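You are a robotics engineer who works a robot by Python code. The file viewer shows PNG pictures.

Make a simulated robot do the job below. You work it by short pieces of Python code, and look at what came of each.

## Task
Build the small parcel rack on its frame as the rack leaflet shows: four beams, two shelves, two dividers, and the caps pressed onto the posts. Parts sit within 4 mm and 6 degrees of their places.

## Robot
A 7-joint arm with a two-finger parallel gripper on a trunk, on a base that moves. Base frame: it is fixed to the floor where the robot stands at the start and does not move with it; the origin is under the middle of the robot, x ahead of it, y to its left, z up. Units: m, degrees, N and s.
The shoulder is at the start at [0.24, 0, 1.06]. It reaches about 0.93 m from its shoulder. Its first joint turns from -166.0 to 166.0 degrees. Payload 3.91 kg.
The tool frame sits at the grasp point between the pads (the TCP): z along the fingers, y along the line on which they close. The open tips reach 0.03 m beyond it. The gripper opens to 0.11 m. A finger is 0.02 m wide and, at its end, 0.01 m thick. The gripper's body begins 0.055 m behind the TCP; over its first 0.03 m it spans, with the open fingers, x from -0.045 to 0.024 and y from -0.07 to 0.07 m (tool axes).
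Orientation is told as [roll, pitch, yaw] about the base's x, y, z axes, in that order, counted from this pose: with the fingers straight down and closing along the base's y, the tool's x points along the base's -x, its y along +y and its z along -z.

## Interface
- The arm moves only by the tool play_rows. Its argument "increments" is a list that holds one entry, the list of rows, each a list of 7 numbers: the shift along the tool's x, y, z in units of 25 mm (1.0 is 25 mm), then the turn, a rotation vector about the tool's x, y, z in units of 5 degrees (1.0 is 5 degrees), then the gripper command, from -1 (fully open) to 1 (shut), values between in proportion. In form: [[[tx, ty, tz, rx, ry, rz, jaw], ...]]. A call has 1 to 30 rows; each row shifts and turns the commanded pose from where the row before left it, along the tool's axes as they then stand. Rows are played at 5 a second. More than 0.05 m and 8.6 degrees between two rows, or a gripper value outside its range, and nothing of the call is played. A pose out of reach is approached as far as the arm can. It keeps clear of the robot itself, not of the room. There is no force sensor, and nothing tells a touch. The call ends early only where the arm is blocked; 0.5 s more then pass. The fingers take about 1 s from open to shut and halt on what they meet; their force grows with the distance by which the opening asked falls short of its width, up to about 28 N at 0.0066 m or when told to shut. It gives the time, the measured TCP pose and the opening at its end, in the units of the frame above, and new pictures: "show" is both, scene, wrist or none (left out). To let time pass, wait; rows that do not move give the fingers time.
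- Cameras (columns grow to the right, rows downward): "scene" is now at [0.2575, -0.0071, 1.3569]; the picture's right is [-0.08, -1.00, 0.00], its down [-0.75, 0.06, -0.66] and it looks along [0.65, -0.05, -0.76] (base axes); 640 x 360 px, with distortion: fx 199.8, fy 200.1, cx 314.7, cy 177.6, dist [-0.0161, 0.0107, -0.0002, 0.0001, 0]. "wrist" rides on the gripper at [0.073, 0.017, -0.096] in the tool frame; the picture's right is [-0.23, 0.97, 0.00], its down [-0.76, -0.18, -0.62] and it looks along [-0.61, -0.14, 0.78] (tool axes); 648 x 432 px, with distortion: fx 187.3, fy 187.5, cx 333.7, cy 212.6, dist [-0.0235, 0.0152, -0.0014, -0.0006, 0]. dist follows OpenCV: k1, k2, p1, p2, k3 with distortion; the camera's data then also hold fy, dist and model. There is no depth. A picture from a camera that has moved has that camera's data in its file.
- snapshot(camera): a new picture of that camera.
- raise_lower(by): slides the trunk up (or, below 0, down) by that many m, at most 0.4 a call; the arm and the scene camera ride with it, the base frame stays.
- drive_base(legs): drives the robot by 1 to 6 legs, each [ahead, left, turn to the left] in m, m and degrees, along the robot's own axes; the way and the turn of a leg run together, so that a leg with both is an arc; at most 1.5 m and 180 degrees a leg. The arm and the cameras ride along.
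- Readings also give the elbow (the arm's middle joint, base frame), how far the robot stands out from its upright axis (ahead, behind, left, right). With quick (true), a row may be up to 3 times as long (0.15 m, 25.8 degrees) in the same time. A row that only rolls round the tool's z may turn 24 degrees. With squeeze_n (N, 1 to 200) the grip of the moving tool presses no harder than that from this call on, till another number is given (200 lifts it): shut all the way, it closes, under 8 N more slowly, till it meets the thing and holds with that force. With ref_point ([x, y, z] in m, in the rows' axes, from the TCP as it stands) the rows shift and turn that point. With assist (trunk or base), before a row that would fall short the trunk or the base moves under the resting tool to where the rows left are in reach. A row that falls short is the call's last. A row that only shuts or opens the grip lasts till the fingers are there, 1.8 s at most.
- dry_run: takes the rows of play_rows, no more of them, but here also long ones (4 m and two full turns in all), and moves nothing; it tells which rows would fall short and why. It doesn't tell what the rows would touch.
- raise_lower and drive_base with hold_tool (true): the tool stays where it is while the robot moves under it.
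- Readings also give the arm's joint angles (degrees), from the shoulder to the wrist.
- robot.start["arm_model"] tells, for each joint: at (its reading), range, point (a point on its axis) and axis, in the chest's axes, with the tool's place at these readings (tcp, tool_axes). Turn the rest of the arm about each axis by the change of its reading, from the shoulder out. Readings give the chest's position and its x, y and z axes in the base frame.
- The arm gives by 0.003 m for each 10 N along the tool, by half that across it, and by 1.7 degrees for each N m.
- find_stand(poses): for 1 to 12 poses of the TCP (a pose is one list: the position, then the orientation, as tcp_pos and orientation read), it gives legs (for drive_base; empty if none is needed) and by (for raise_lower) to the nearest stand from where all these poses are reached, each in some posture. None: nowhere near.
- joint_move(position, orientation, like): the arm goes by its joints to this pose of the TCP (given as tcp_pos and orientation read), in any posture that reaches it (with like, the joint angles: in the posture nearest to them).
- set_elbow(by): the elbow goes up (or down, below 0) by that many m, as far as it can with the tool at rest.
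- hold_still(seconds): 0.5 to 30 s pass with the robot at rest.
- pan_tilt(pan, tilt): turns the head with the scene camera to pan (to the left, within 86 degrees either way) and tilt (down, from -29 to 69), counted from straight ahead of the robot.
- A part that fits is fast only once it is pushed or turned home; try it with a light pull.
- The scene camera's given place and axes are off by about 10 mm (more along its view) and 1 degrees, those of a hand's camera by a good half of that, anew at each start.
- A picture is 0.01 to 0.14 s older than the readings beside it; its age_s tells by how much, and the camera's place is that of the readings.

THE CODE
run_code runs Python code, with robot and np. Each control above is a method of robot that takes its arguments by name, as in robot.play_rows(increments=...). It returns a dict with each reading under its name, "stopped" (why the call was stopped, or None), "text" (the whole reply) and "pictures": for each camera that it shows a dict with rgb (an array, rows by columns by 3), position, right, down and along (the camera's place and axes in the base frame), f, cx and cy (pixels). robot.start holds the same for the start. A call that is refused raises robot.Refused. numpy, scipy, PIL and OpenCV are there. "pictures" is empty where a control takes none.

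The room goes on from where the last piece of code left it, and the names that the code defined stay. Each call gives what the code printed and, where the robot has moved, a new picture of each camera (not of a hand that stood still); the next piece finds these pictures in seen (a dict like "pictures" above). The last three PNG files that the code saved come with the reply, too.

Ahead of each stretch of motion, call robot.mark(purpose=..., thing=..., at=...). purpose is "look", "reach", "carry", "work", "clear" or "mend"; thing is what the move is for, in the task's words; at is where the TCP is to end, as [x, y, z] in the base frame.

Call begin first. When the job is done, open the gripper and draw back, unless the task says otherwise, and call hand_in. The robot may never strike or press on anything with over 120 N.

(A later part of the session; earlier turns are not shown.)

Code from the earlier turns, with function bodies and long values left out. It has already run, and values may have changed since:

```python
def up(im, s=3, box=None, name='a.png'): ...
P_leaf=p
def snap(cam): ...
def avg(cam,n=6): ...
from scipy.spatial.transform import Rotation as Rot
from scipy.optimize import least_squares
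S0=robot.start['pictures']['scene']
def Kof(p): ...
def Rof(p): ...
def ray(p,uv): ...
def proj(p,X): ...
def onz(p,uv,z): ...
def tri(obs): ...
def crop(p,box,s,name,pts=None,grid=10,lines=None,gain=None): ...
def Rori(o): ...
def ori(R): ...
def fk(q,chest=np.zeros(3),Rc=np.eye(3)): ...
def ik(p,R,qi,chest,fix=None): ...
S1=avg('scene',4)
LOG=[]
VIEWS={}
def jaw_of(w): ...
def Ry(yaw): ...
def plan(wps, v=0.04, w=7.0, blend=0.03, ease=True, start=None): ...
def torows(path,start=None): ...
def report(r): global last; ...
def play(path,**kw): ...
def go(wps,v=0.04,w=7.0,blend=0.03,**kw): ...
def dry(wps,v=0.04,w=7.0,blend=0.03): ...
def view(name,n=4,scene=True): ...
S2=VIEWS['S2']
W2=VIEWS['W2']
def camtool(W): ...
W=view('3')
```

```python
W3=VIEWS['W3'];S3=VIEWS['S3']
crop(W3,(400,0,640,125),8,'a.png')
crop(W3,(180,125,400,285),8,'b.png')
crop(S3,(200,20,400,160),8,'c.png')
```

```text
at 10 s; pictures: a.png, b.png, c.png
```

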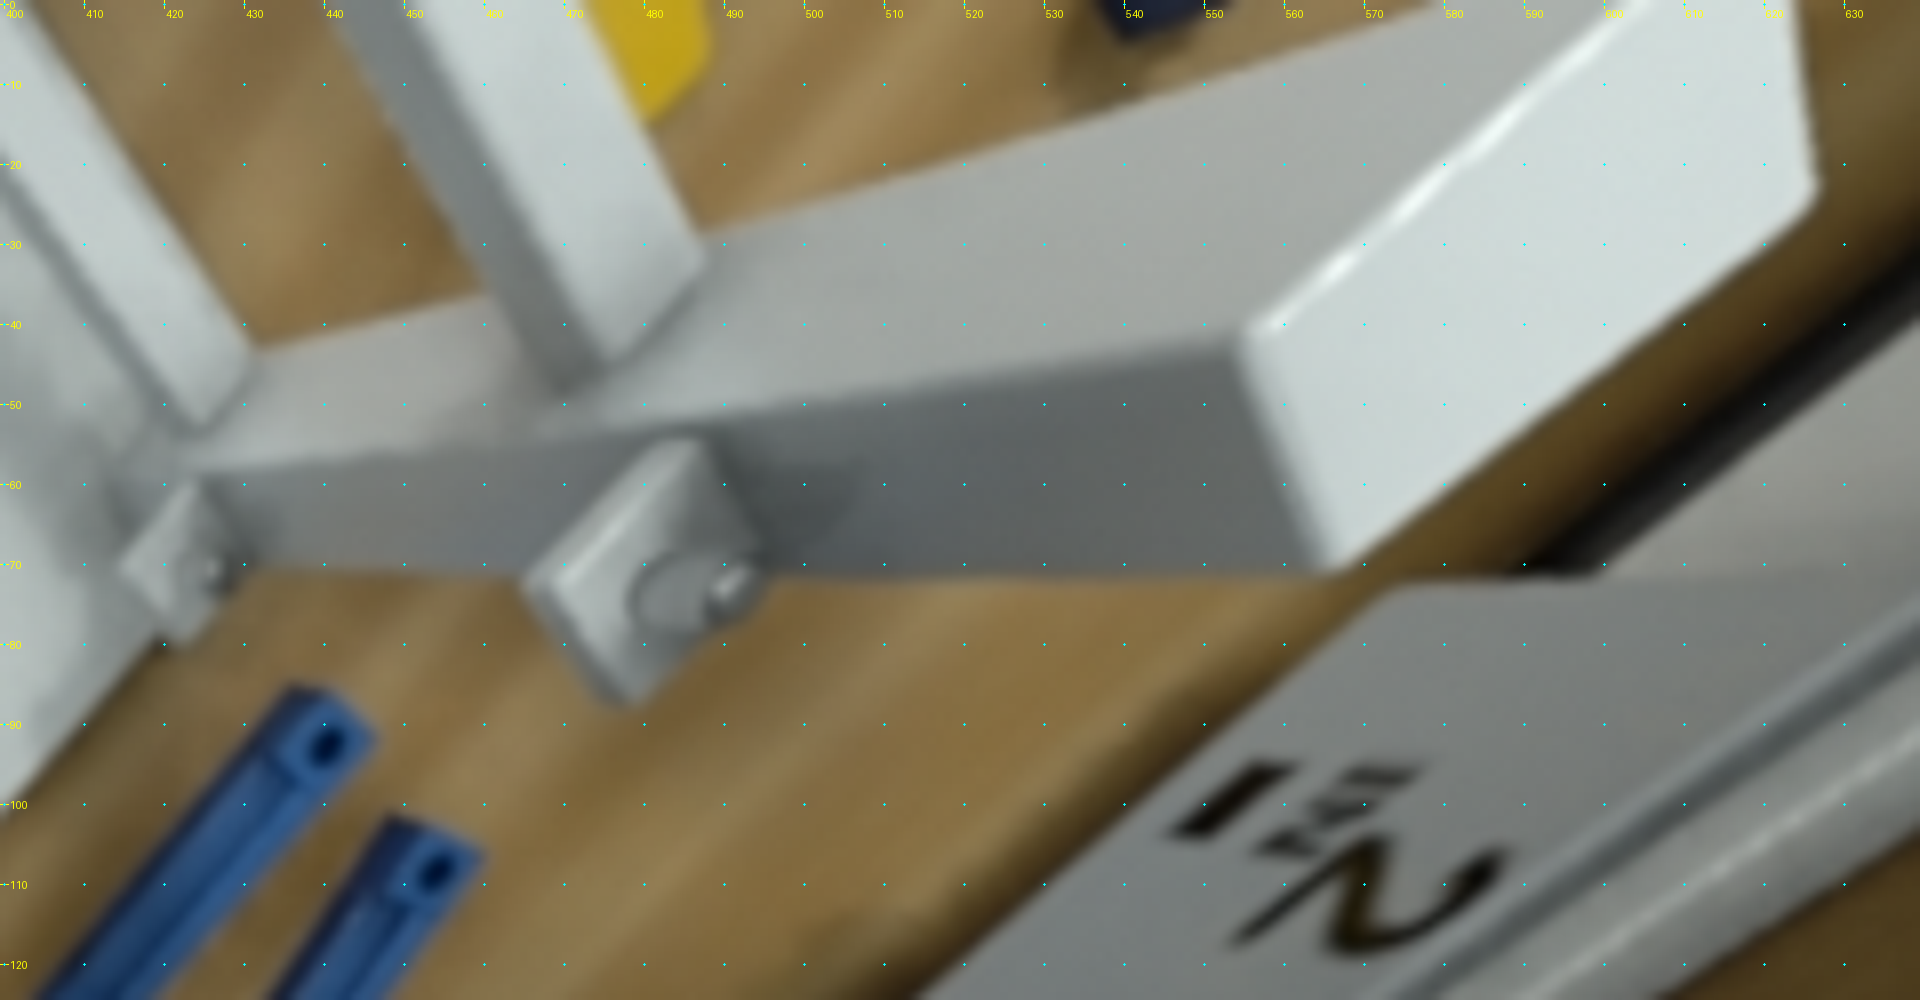

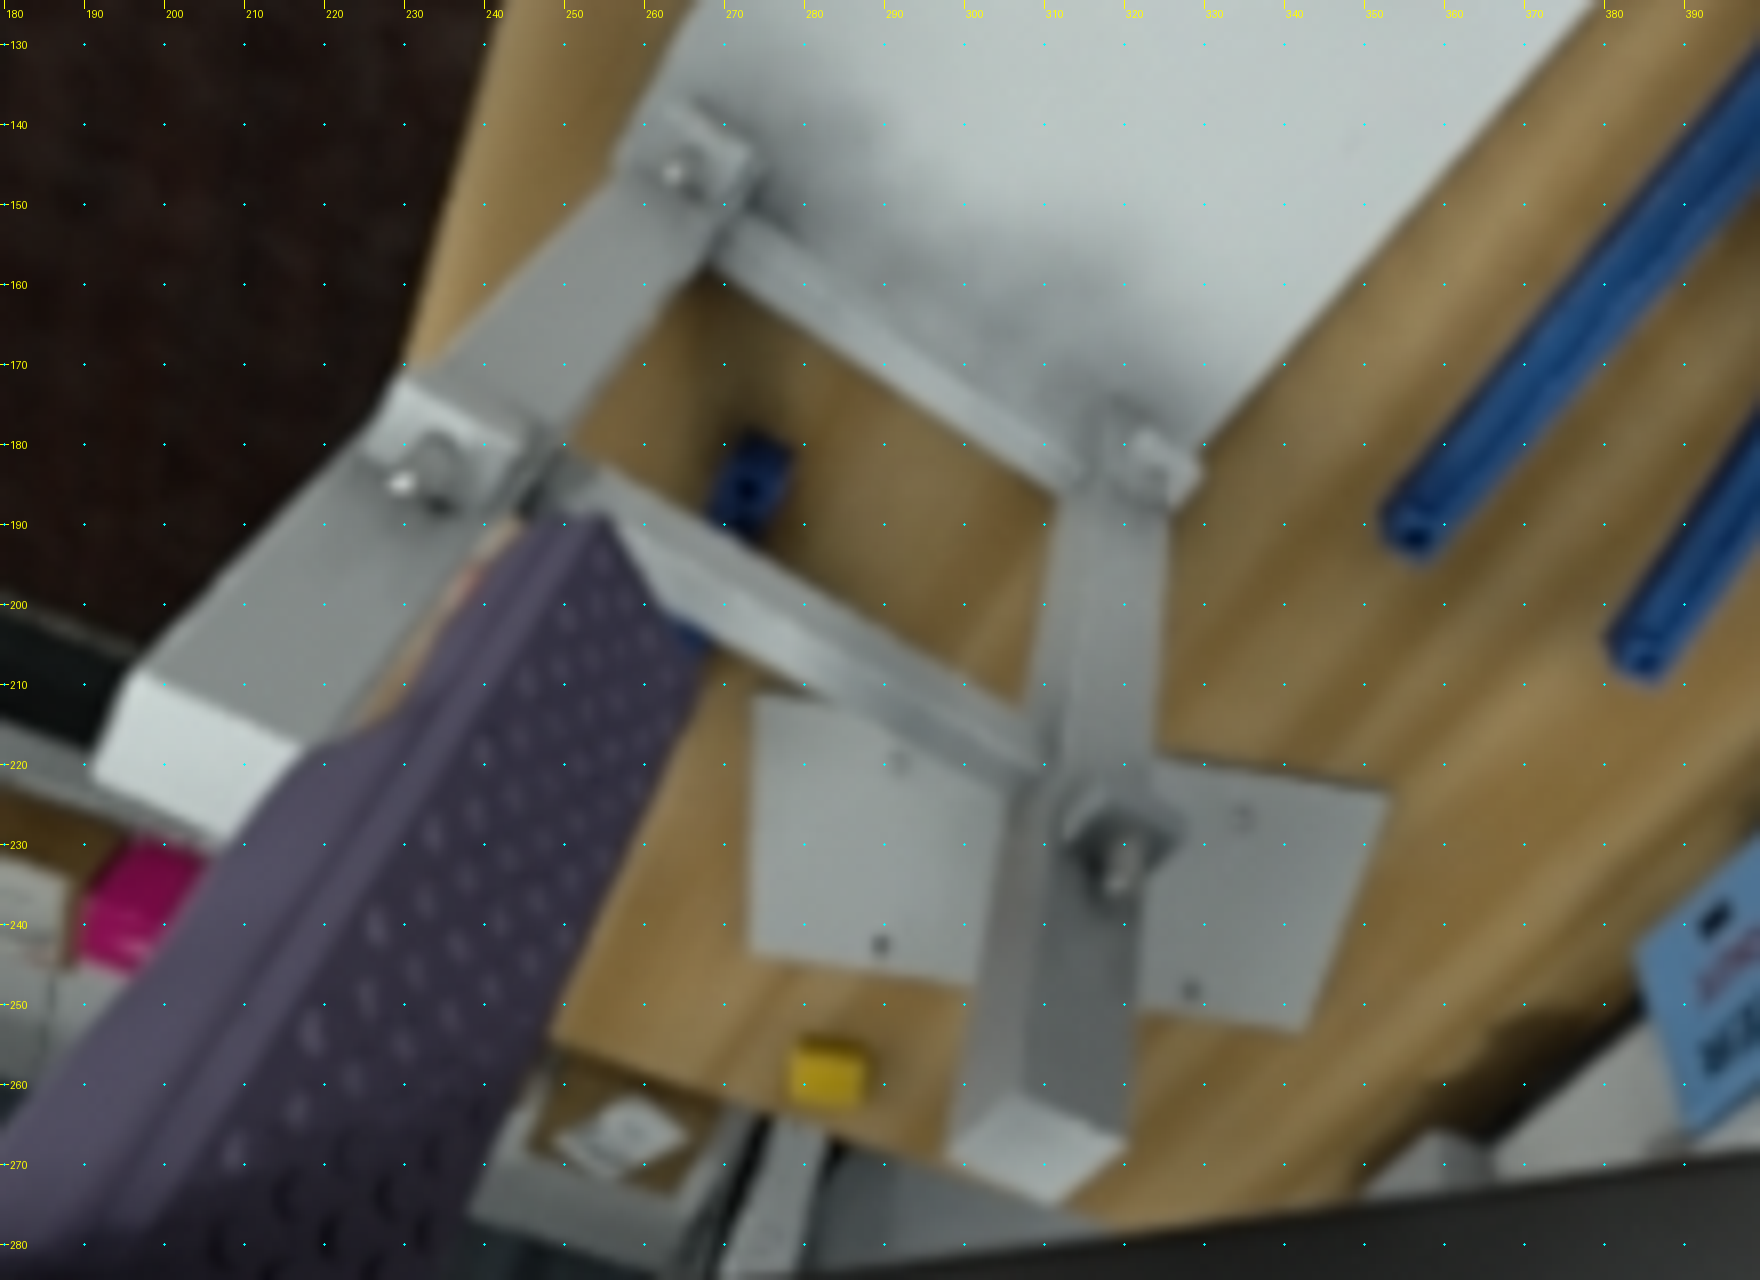

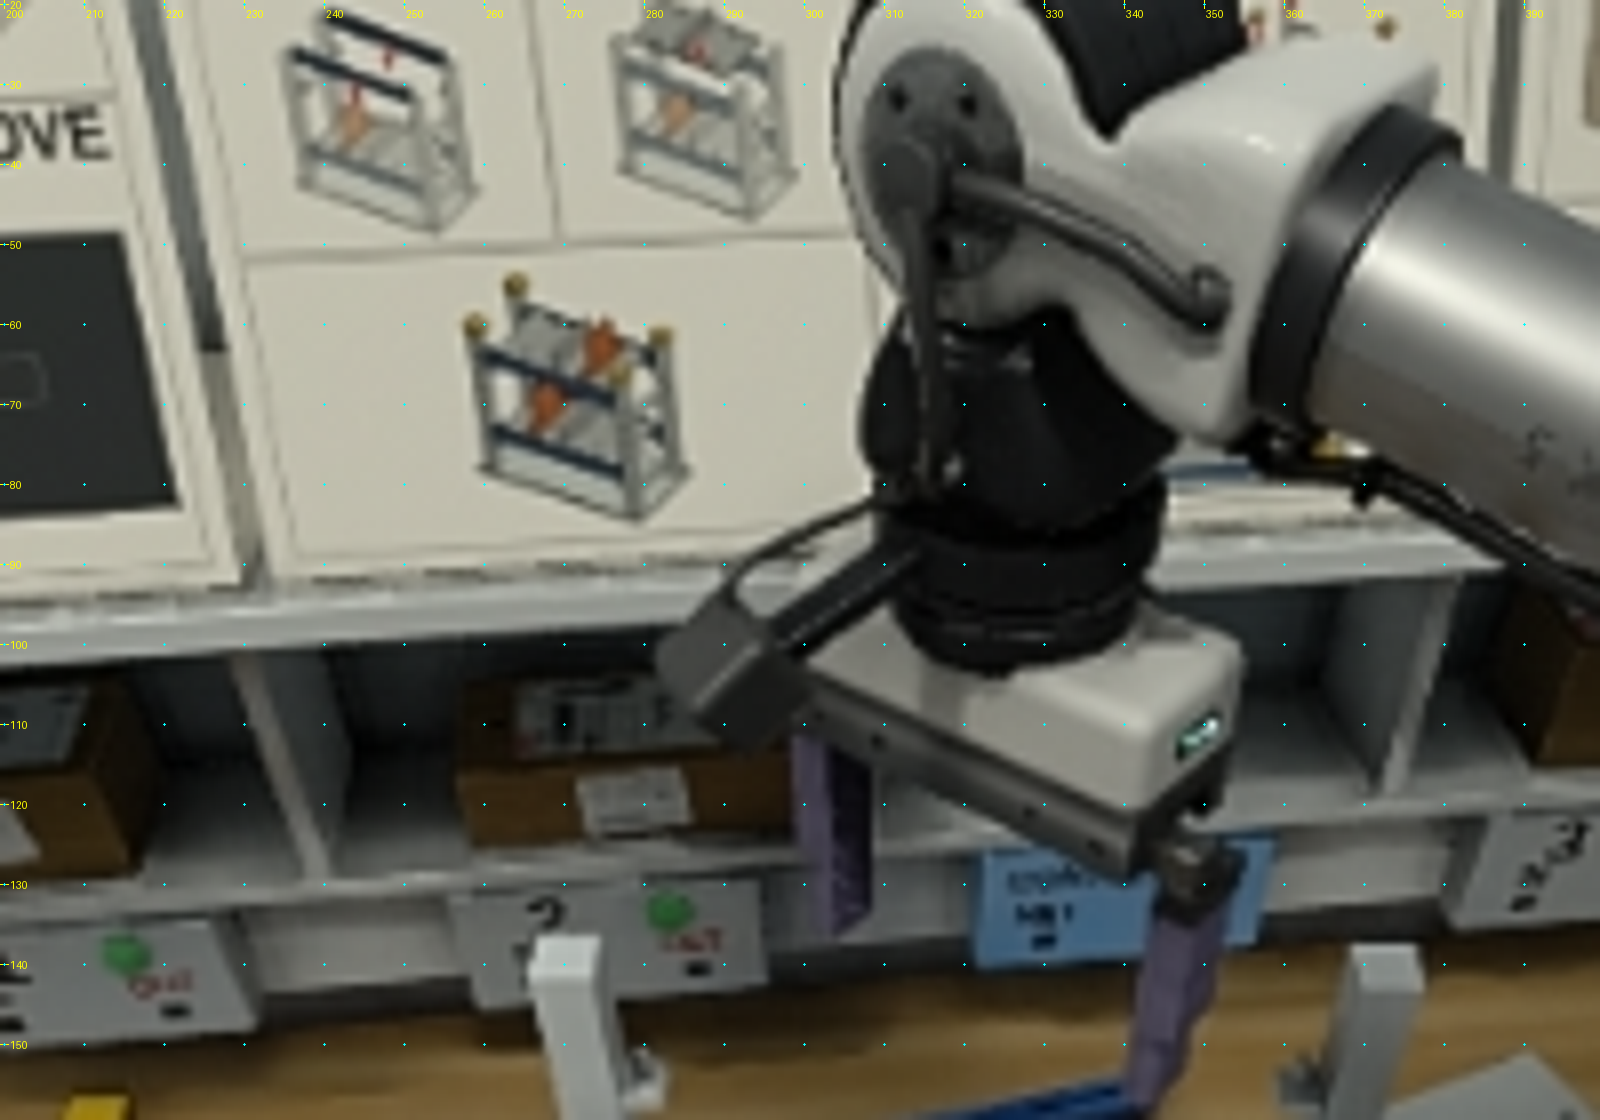

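```python
for L in LOG:
    r=L['r']; p,R,_,_=fk(np.array(r['joint angles']),np.array([0.2446,-0.0003,1.1475]),Rot.from_euler('z',0.0,degrees=True).as_matrix())
    print(np.round((p-L['p'])*1000,1),np.round(np.degrees(Rot.from_matrix(R@L['R'].T).as_rotvec()),2))
TC=np.array([0.0729,0.0168,-0.096]); RC=Rot.from_matrix([camtool(W3)[1]]).mean().as_matrix()
def camfix(p,mount,dv=None):
    q=dict(p); R=Rof(p); pos=p['position']+R@mount[:3]; R=R@Rot.from_rotvec(mount[3:6]).as_matrix()
    if dv is not None: pos=pos+dv[:3]; R=Rot.from_rotvec(dv[3:]).as_matrix()@R
    q['position']=pos; q['right'],q['down'],q['along']=R.T
    return q
OB={
'W2':{'FLfr':(364,98.7),'FLfl':(392.5,91.3),'FLbl':(393.7,121.7),'FLbr':(367,128.3),'BLfr':(378,223.7),'BLfl':(396.7,220.7),'BLbl':(396.8,234.3),'BLbr':(379.2,237.3),
 'FRfr':(72.3,172.8),'FRfl':(92.3,168.3),'FRbl':(114.3,187.3),'FRbr':(95.5,192.3),'BRfr':(175,257.7),'bFL':(362.8,69.3),'bFR':(202.8,114.7),
 'CL':(362.7,181.3),'CR':(274.3,207),'DL':(365.5,194.7),'DR':(290.7,230.3),'btn2':(378,247.3),'s1BR':(463.5,137.7),'s1BL':(536.3,111.8),'s2FR':(163,205),'BLeye':(198.3,157.8),'cap4':(164.7,224.3),'cap3':(398.2,151.5)},
'W3':{'BLfr':(555,41),'BLbr':(565.5,71.5),'BLbl':(627,24),'FRfl':(196.3,208.3),'FRfr':(190.5,221.3),'BRfl':(306,261.3),'BRbl':(320.7,267.3),'BRbr':(311,275),'BRfr':(297.7,269.3),
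 'CL':(440.3,92.6),'CR':(356.3,191.7),'DL':(453.8,108.2),'DR':(385.3,207.3),'btn2':(522,150.5),'s2FR':(273,243.7),'s2BR':(342.7,253.5),'BLeye':(272.8,185.6),'cap4':(282.8,259.3)},
'W1':{'FRfr':(95.3,242.8),'FRfl':(107.3,241.8),'FRbl':(117.5,250),'FRbr':(106,251.7),'BLfr':(270,274.7),'BLfl':(280,274.3),'BLbl':(283.3,280.5),'BLbr':(273.7,280.7),'FLbl':(262.3,239.3),'BRfr':(149.3,282.5),'BRfl':(157,281.7),'bFR':(178.7,175.7),'bBL':(302.3,213.3),'btn2':(298.7,274.7),'cap4':(141.5,240.3)},
'W0':{'bFL':(296.5,211.3),'bBL':(308.7,253.3),'s1BR':(370.3,246),'s1BL':(413,238),'cap3':(325.7,250.3)},
'S2':{'FLfl':(256.5,180.5),'FLfr':(265.7,180.7),'FLbr':(267.3,173.3),'FLbl':(258,173.3),'FRfl':(378.7,182.4),'FRfr':(388.2,182.5),'FRbr':(386,174.4),'FRbl':(377,174.4),
 'BLfl':(265.7,141.7),'BLfr':(273.3,141.7),'BLbr':(274.5,136.3),'BLbl':(266.7,136.4),'BRfl':(369.5,143.5),'BRfr':(377.6,143.5),'BRbr':(376.3,137.5),'BRbl':(368.3,137.5),'bFL':(269.7,228.7),'bFR':(369.3,229),'btn2':(283.3,133.5),'s2BR':(390.7,151),'BLeye':(383.5,208.6),'DR':(342,155.3)},
'S0':{'FLfl':(257.3,136.3),'FLfr':(266.6,136.5),'FLbr':(268.2,130.5),'FLbl':(259.2,130.5),'FRfl':(379,139.8),'FRfr':(388.7,139.9),'FRbr':(386.5,133.5),'FRbl':(377.3,133.4),'s1BR':(225.8,163.3),'s1BL':(190.5,166.2),'s2FR':(431,167.5),'s2BR':(392.5,134.5),'BLeye':(384.7,183.8),'cap4':(437,156),'bFL':(269.5,199.5),'bFR':(370.5,202.3)}}
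def fpt(F,n):
    x,y,yaw,a,b,w,zt,ba,bb,zb=F
    if n[0]=='b': l=[(-1 if n[1]=='F' else 1)*bb,(1 if n[2]=='L' else -1)*ba,zb]
    else: l=[(-1 if n[0]=='F' else 1)*b+(-1 if n[2]=='f' else 1)*w/2,(1 if n[1]=='L' else -1)*a+(1 if n[3]=='l' else -1)*w/2,zt]
    c,s=np.cos(yaw),np.sin(yaw); return np.array([x+c*l[0]-s*l[1],y+s*l[0]+c*l[1],l[2]])
isF=lambda n:(len(n)==4 and n[:2] in('FL','FR','BL','BR')) or n in('bFL','bFR','bBL','bBR')
free=sorted({n for v in OB.values() for n in v if not isF(n)}); vn=list(OB)
X0=[tri([(VIEWS[v],OB[v][n]) for v in vn if n in OB[v]])[0] for n in free]
x0=np.r_[[0.70,-0.06,-0.12,0.14,0.066,0.022,1.08,0.16,0.085,0.82],np.zeros(12),np.zeros(6*len(vn)),np.ravel(X0)]
def res(x,show=False):
    F=x[:10];mw=x[10:16];ms=x[16:22];dv=x[22:22+6*len(vn)].reshape(-1,6);X=x[22+6*len(vn):].reshape(-1,3)
    e=[mw[:3]/0.004,mw[3:]/0.008,ms[:3]/0.008,ms[3:]/0.015,dv[:,:3].ravel()/0.001,dv[:,3:].ravel()/0.002]
    for i,v in enumerate(vn):
        c=camfix(VIEWS[v],mw if v[0]=='W' else ms,dv[i]); ns=list(OB[v])
        d=proj(c,[fpt(F,n) if isF(n) else X[free.index(n)] for n in ns])-np.array([OB[v][n] for n in ns]); e.append(d.ravel()/0.4)
        if show: print(v,np.round(np.sqrt((d**2).mean()),2),{n:tuple(np.round(k,1)) for n,k in zip(ns,d) if np.abs(k).max()>0.8},np.round(dv[i,:3]*1000,1),np.round(np.degrees(dv[i,3:]),2))
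    return np.concatenate(e)
s=least_squares(res,x0,loss='soft_l1',x_scale=0.01); res(s.x,True); x=s.x
sd=np.sqrt(np.diag(np.linalg.inv(s.jac.T@s.jac)))
print(x[:10],np.degrees(x[2]),sd[:10]); print('mw',x[10:16],sd[10:16]);print('ms',x[16:22],sd[16:22])
for n,X in zip(free,x[22+6*len(vn):].reshape(-1,3)): print(n,X)
MW=x[10:16].copy();MS=x[16:22].copy();F0=x[:10].copy()
```

```text
[-0.1 -0.1 -0.1] [0.02 0.3  0.42]
[1.5 0.  0.4] [ 0.19 -0.03 -0.07]
W2 0.31 {'FRfr': (np.float64(-0.8), np.float64(-0.2)), 'FRbr': (np.float64(1.0), np.float64(-0.3))} [ 0.6  0.2 -0.5] [ 0.04  0.04 -0.02]
W3 0.18 {} [-0.5 -0.1  0. ] [-0.04  0.07  0.04]
W1 0.38 {'FRbr': (np.float64(0.2), np.float64(-0.9)), 'BRfl': (np.float64(1.4), np.float64(0.0))} [-0.  -0.1  0.1] [ 0.   -0.02 -0.03]
W0 0.1 {} [0.  0.1 0.2] [ 0.02 -0.02  0.01]
S2 0.23 {'bFR': (np.float64(-0.2), np.float64(0.9))} [-0.  -0.   0.1] [-0.01  0.01  0.  ]
S0 0.23 {} [ 0.1 -0.   0.1] [ 0.01 -0.01 -0.  ]
[ 0.7289 -0.0801 -0.1189  0.1494  0.0697  0.0233  1.0627  0.171   0.0913  0.8013] -6.811786282984341 [0.0027 0.0027 0.0049 0.0008 0.0004 0.0002 0.0067 0.001  0.0007 0.0071]
mw [-0.0022  0.0015  0.0111  0.0061 -0.0009 -0.0039] [0.0025 0.0039 0.006  0.002  0.003  0.0039]
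ms [ 0.0083 -0.009  -0.0084 -0.0022  0.0084 -0.0006] [0.0025 0.0043 0.0057 0.0032 0.0041 0.0041]
BLeye [ 0.6874 -0.3097  0.8123]
CL [0.8798 0.0415 0.8124]
CR [ 0.873  -0.2127  0.815 ]
DL [0.9238 0.0388 0.8105]
DR [ 0.9688 -0.2116  0.8138]
btn2 [0.9858 0.0346 0.9422]
cap3 [0.8365 0.1401 0.8028]
cap4 [ 0.8228 -0.5803  0.8034]
s1BL [0.8541 0.4298 0.7931]
s1BR [0.8587 0.2894 0.7938]
s2BR [ 0.9905 -0.4505  0.7939]
s2FR [ 0.7668 -0.5303  0.7959]
at 10 s; pictures: none, as the robot has not moved
```

```python
TCAM=dict(W3); TCAM['position']=TC.copy(); TCAM['right'],TCAM['down'],TCAM['along']=RC.T
tips=np.array([[.01,.055,.03],[-.01,.055,.03],[.01,-.055,.03],[-.01,-.055,.03]])
print(proj(TCAM,tips)); print(proj(camfix(TCAM,MW),tips))
crop(W3,(410,135,480,200),16,'a.png',pts=proj(camfix(TCAM,MW),tips),gain=(0,160))
crop(W2,(215,175,285,240),16,'b.png',pts=proj(camfix(TCAM,MW),tips),gain=(0,160))
```

```text
[[406.7868 159.4527]
 [406.5541 183.7685]
 [262.9035 189.8535]
 [273.5985 209.5203]]
[[417.1116 153.7828]
 [415.9141 180.7102]
 [260.4458 186.794 ]
 [272.0275 208.2785]]
at 10 s; pictures: a.png, b.png
```

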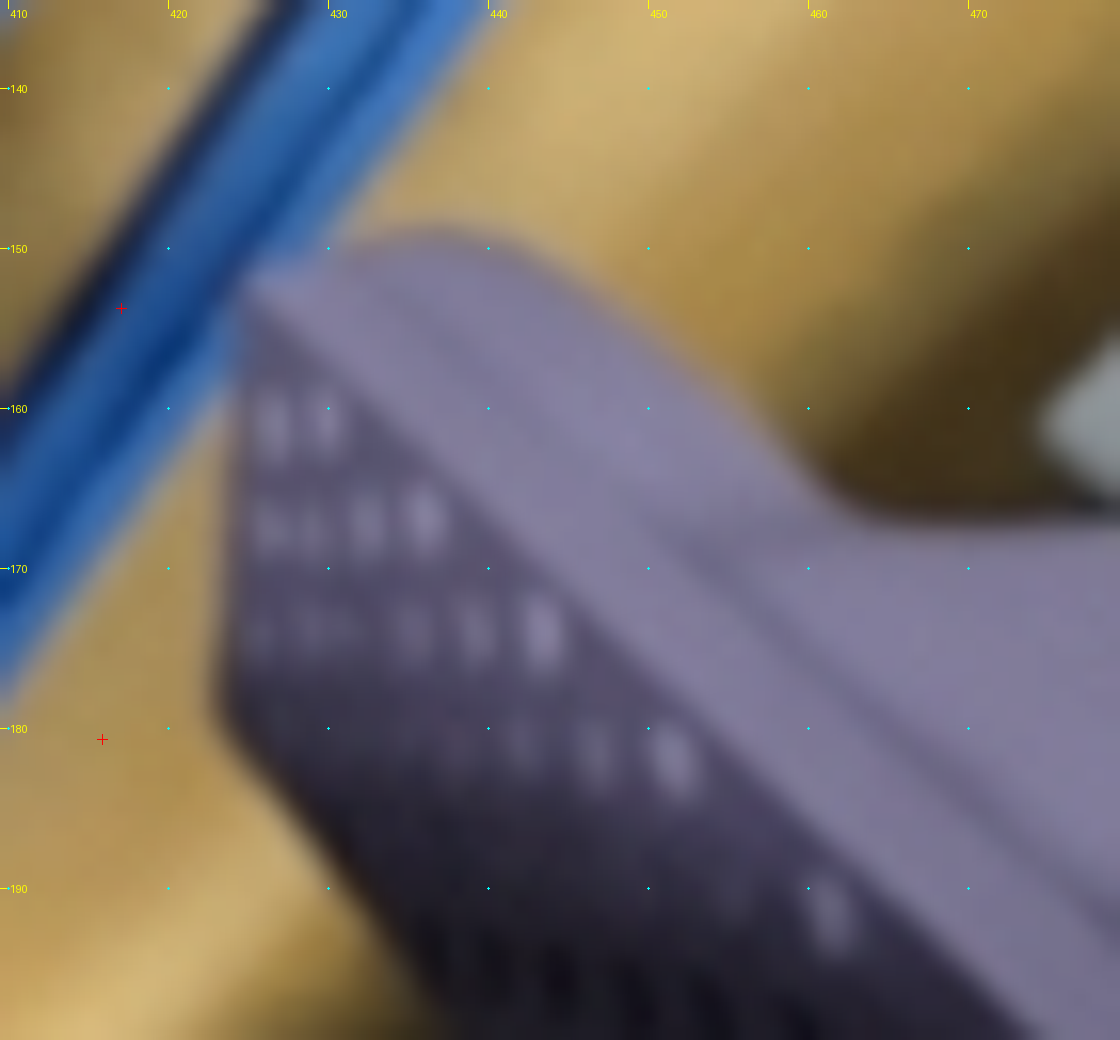

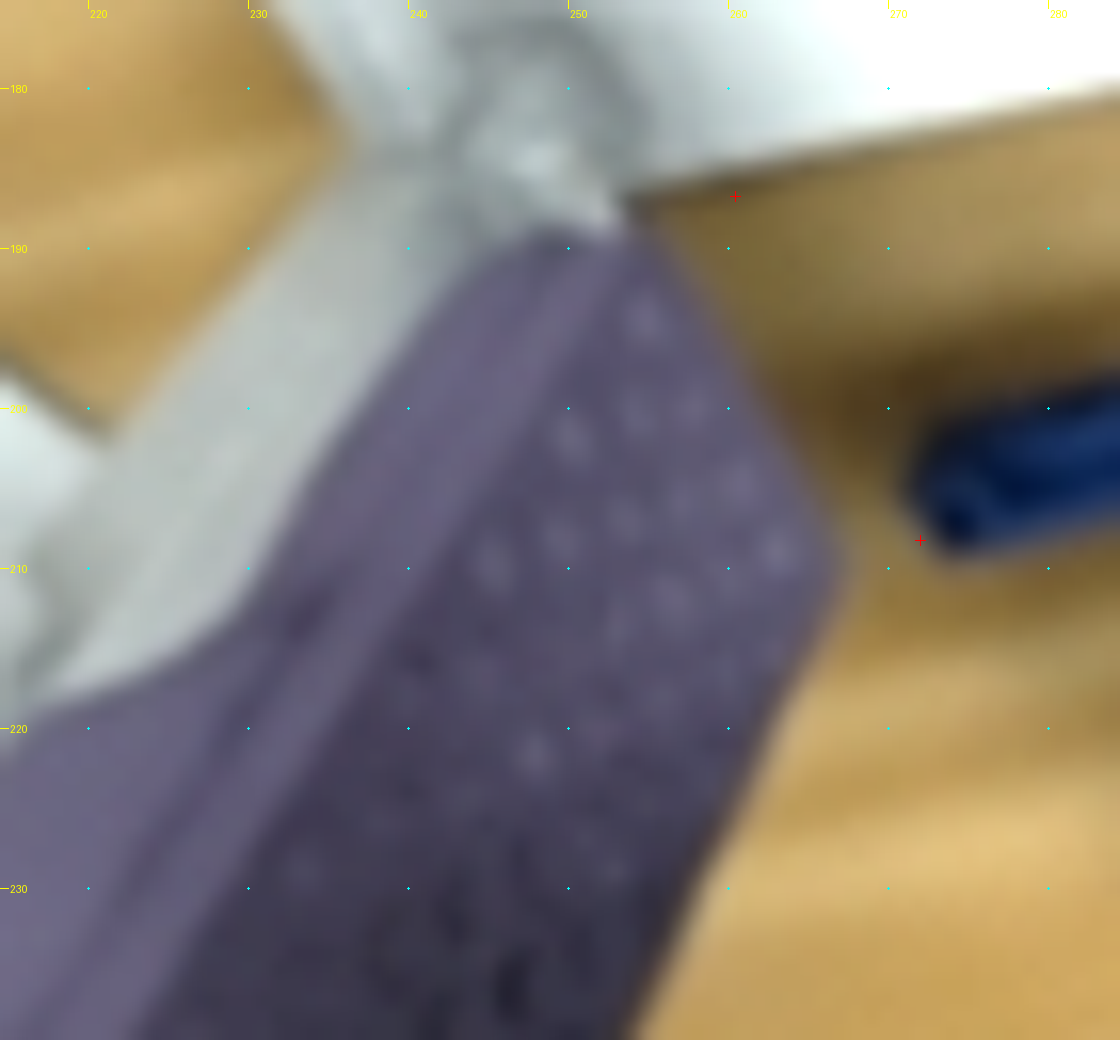

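```python
tipuv=np.array([[424.7,151.6],[422.8,179.6],[254.5,188.4],[267.7,210.2]])
def f(z):
    m=np.r_[z[:3],MW[3:]]; t=tips.copy(); t[:,0]*=z[3]
    return (proj(camfix(TCAM,m),t)-tipuv).ravel()
s=least_squares(f,np.r_[MW[:3],1],x_scale=[.01,.01,.01,1]); print(s.x,s.fun, 'in tool',camfix(TCAM,np.r_[s.x[:3],MW[3:]])['position'], 'BA', camfix(TCAM,MW)['position'])
# finger tips seen by the head camera
for S in (S2,S3):
    p,R=S['cmd']; c=camfix(S,MS); print(proj(c,p+tips@R.T))
c=camfix(S3,MS);p,R=S3['cmd']
crop(S3,(290,105,360,170),16,'a.png',pts=proj(c,p+tips@R.T))
c=camfix(S2,MS);p,R=S2['cmd']
crop(S2,(225,90,315,165),14,'b.png',pts=proj(c,p+tips@R.T))
```

```text
[-0.0022 -0.0003  0.0214  0.957 ] [ 0.1183  0.3461  0.0465  0.5072  0.2861 -0.5973 -0.5123 -0.3476] in tool [ 0.0606  0.0117 -0.0791] BA [ 0.0655  0.0128 -0.0882]
[[253.2775 155.2747]
 [254.9883 149.1961]
 [300.9168 155.9251]
 [301.3866 149.819 ]]
[[305.1933 139.3975]
 [310.0407 135.5129]
 [339.8528 158.6875]
 [344.4279 154.0924]]
at 10 s; pictures: a.png, b.png
```

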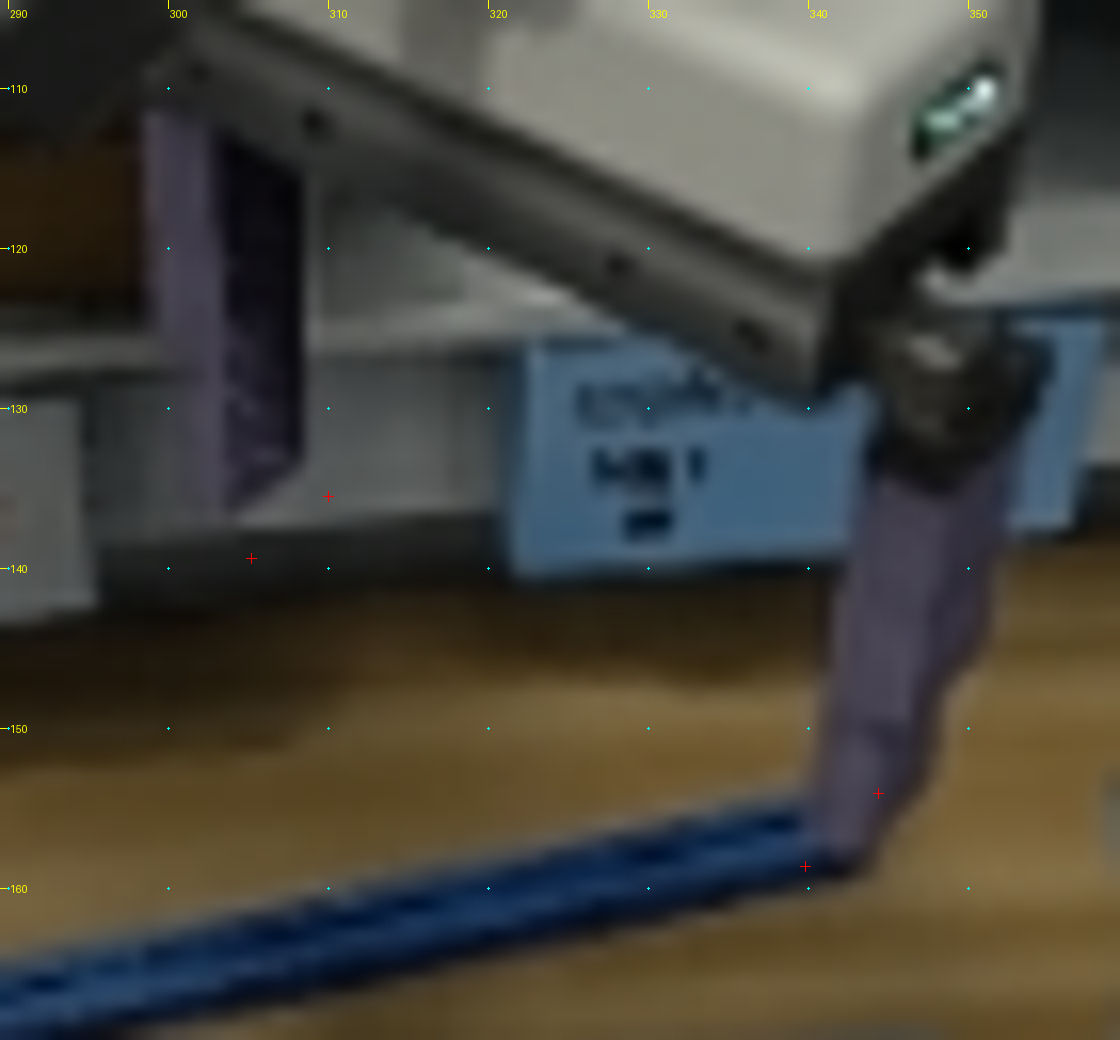

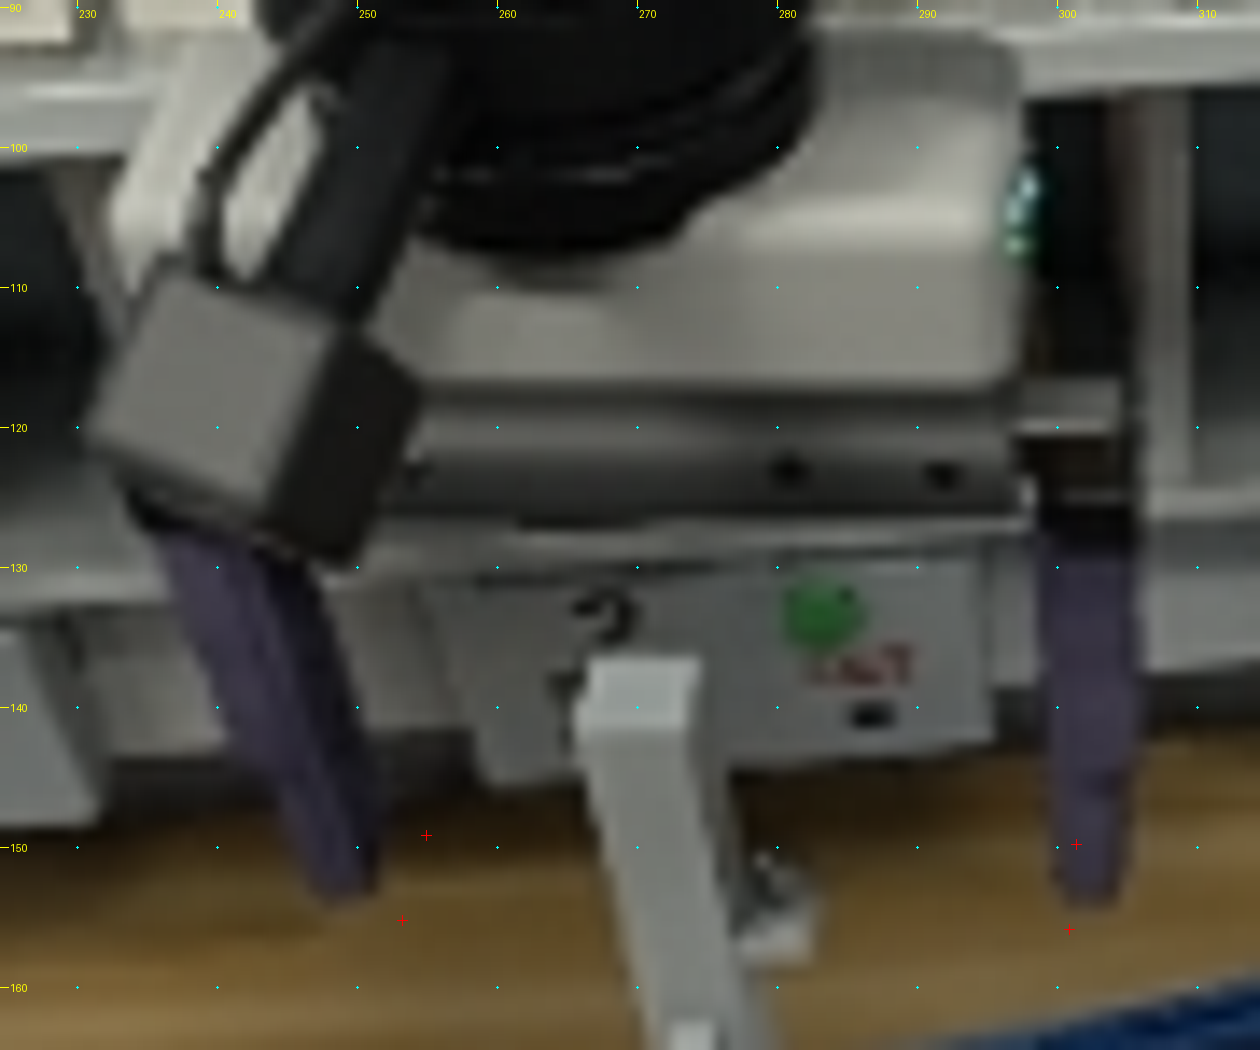

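```python
def blob(p,uv,r=4,dark=True):
    g=p['rgb'].astype(float).mean(2); u,v=uv
    for _ in range(4):
        x0,y0=int(round(u)),int(round(v)); a=g[y0-r:y0+r+1,x0-r:x0+r+1]
        Y,X=np.mgrid[y0-r:y0+r+1,x0-r:x0+r+1]; m=(X-u)**2+(Y-v)**2<=r*r
        w=(np.median(a[m])-a) if dark else (a-np.median(a[m])); w=np.clip(w-0.25*w[m].max(),0,None)*m
        u,v=(w*X).sum()/w.sum(),(w*Y).sum()/w.sum()
    return (round(u,2),round(v,2))
TOB={'Wt':{'t0':(424.7,151.6),'t1':(422.8,179.6),'t2':(254.5,188.4),'t3':(267.7,210.2),'sc0':(586,289.8),'sc1':(450.8,301.5),'sc2':(213,326.3),'sc3':(135.7,334.5)},
 'S3':{'t0':(303.8,136.6),'t1':(308.5,133.3),'t2':(340.3,157.3),'sc0':(301.8,109),'sc1':blob(S3,(309,112.2),2),'sc2':blob(S3,(328,121),2),'sc3':blob(S3,(336.3,125.4),2)},
 'S2':{'t0':(250.7,153.5),'t2':(299.8,154),'sc1':(253.7,123.3),'sc2':blob(S2,(281,123),2),'sc3':blob(S2,(291.8,123.4),2)}}
print(TOB)
def toolpose(v):
    # tool pose consistent with the wrist view's camera data
    W=VIEWS['W'+v[1:]]; R=Rof(W)@RC.T; return W['position']-R@TC,R
def tpt(T,n):
    hw,hy,zt=T[:3]
    if n[0]=='t': i=int(n[1]); return np.array([hw*(1 if i%2==0 else -1),hy*(1 if i<2 else -1),zt])
    i=int(n[2]); return np.array([T[3],[T[5],T[6],-T[6],-T[5]][i],T[4]])
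def res2(x,show=False):
    T=x[-7:]; e=[res(x[:-7],show)]
    mw=x[10:16];ms=x[16:22];dv=x[22:22+6*len(vn)].reshape(-1,6)
    e.append([(T[1]-0.055)/0.003,(T[2]-0.03)/0.002])
    for v,o in TOB.items():
        X=np.array([tpt(T,n) for n in o])
        if v=='Wt': c=camfix(TCAM,mw)
        else:
            c=camfix(VIEWS[v],ms,dv[vn.index('S2')]); p,R=toolpose(v); d=dv[vn.index('W'+v[1:])]
            R2=Rot.from_rotvec(d[3:]).as_matrix()@R; p=p+R@TC+d[:3]-R2@TC; X=p+X@R2.T
        d=proj(c,X)-np.array(list(o.values())); e.append(d.ravel()/(1.0 if v=='Wt' else 0.4))
        if show: print(v,np.round(d,1).tolist())
    return np.concatenate(e)
print(S3['position'],S2['position'],S1['position'])
s=least_squares(res2,np.r_[x,[0.01,0.055,0.03,0.024,-0.065,0.052,0.028]],loss='soft_l1',x_scale=0.01); res2(s.x,True); x2=s.x
sd=np.sqrt(np.diag(np.linalg.inv(s.jac.T@s.jac)))
print(x2[:10],np.degrees(x2[2]),sd[:10]); print('mw',x2[10:16],sd[10:16]);print('ms',x2[16:22],sd[16:22]); print('T',x2[-7:],sd[-7:])
for n,X in zip(free,x2[22+6*len(vn):-7].reshape(-1,3)): print(n,X)
```

```text
{'Wt': {'t0': (424.7, 151.6), 't1': (422.8, 179.6), 't2': (254.5, 188.4), 't3': (267.7, 210.2), 'sc0': (586, 289.8), 'sc1': (450.8, 301.5), 'sc2': (213, 326.3), 'sc3': (135.7, 334.5)}, 'S3': {'t0': (303.8, 136.6), 't1': (308.5, 133.3), 't2': (340.3, 157.3), 'sc0': (301.8, 109), 'sc1': (np.float64(309.09), np.float64(112.32)), 'sc2': (np.float64(327.74), np.float64(121.61)), 'sc3': (np.float64(336.44), np.float64(125.5))}, 'S2': {'t0': (250.7, 153.5), 't2': (299.8, 154), 'sc1': (253.7, 123.3), 'sc2': (np.float64(280.83), np.float64(123.24)), 'sc3': (np.float64(291.76), np.float64(123.5))}}
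[ 0.3586 -0.0091  1.4398] [ 0.3586 -0.009   1.4398] [ 0.3586 -0.0091  1.4399]
W2 0.31 {'FRfr': (np.float64(-0.9), np.float64(-0.2)), 'FRfl': (np.float64(-0.8), np.float64(-0.1)), 'FRbr': (np.float64(0.9), np.float64(-0.3))} [ 0.1 -0.3 -0.5] [ 0.01  0.05 -0.03]
W3 0.19 {} [-0.   0.4 -0. ] [-0.02  0.04  0.05]
W1 0.37 {'FRbr': (np.float64(0.2), np.float64(-0.8)), 'BRfl': (np.float64(1.4), np.float64(0.0))} [-0.1 -0.2  0.2] [-0.01 -0.02 -0.04]
W0 0.1 {} [-0.   0.2  0.2] [ 0.03 -0.01  0.02]
S2 0.23 {'bFR': (np.float64(-0.2), np.float64(0.9))} [ 0.1 -0.3  0.2] [-0.    0.01 -0.  ]
S0 0.23 {} [-0.1  0.2 -0.1] [-0. -0. -0.]
Wt [[0.9, 0.4], [0.9, 0.2], [1.1, 0.1], [0.1, -0.1], [-0.3, -0.3], [0.1, 0.1], [0.1, -0.3], [-0.5, 0.3]]
S3 [[0.0, 0.4], [0.0, -0.0], [-0.7, -0.4], [0.0, -0.3], [0.0, -0.0], [0.3, -0.1], [-0.1, 0.0]]
S2 [[0.1, 0.2], [0.5, 0.2], [0.1, -0.2], [-0.1, 0.1], [0.0, -0.1]]
[ 0.7312 -0.0829 -0.1234  0.1497  0.0697  0.0233  1.0558  0.1712  0.0914  0.7938] -7.070463448912331 [0.0011 0.001  0.0028 0.0006 0.0003 0.0001 0.0024 0.0008 0.0007 0.0029]
mw [-0.0025  0.0002  0.0187  0.0061 -0.0032 -0.0004] [0.0003 0.0013 0.002  0.0019 0.0019 0.0021]
ms [ 0.0093 -0.0072 -0.0022 -0.0032  0.0105  0.0026] [0.0017 0.002  0.0026 0.0029 0.0031 0.0028]
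T [ 0.0096  0.0561  0.0296  0.0237 -0.0647  0.0456  0.025 ] [0.0003 0.0007 0.0019 0.0009 0.0022 0.0005 0.0003]
BLeye [ 0.6888 -0.3126  0.8048]
CL [0.8828 0.0383 0.8054]
CR [ 0.8751 -0.2163  0.8076]
DL [0.9267 0.0354 0.8036]
DR [ 0.9711 -0.2155  0.8065]
btn2 [0.989  0.031  0.9352]
cap3 [0.84   0.1372 0.7953]
cap4 [ 0.823  -0.5838  0.7962]
s1BL [0.8591 0.4274 0.7855]
s1BR [0.8629 0.2867 0.7863]
s2BR [ 0.9919 -0.455   0.7861]
s2FR [ 0.7673 -0.5336  0.7885]
at 10 s; pictures: none, as the robot has not moved
```

```python
MW=x2[10:16].copy();MS=x2[16:22].copy();F0=x2[:10].copy()
crop(S0,(370,20,540,125),10,'a.png')
crop(S2,(370,45,540,145),10,'b.png')
crop(P_leaf,(370,220,520,310),11,'c.png')
```

```text
at 10 s; pictures: a.png, b.png, c.png
```

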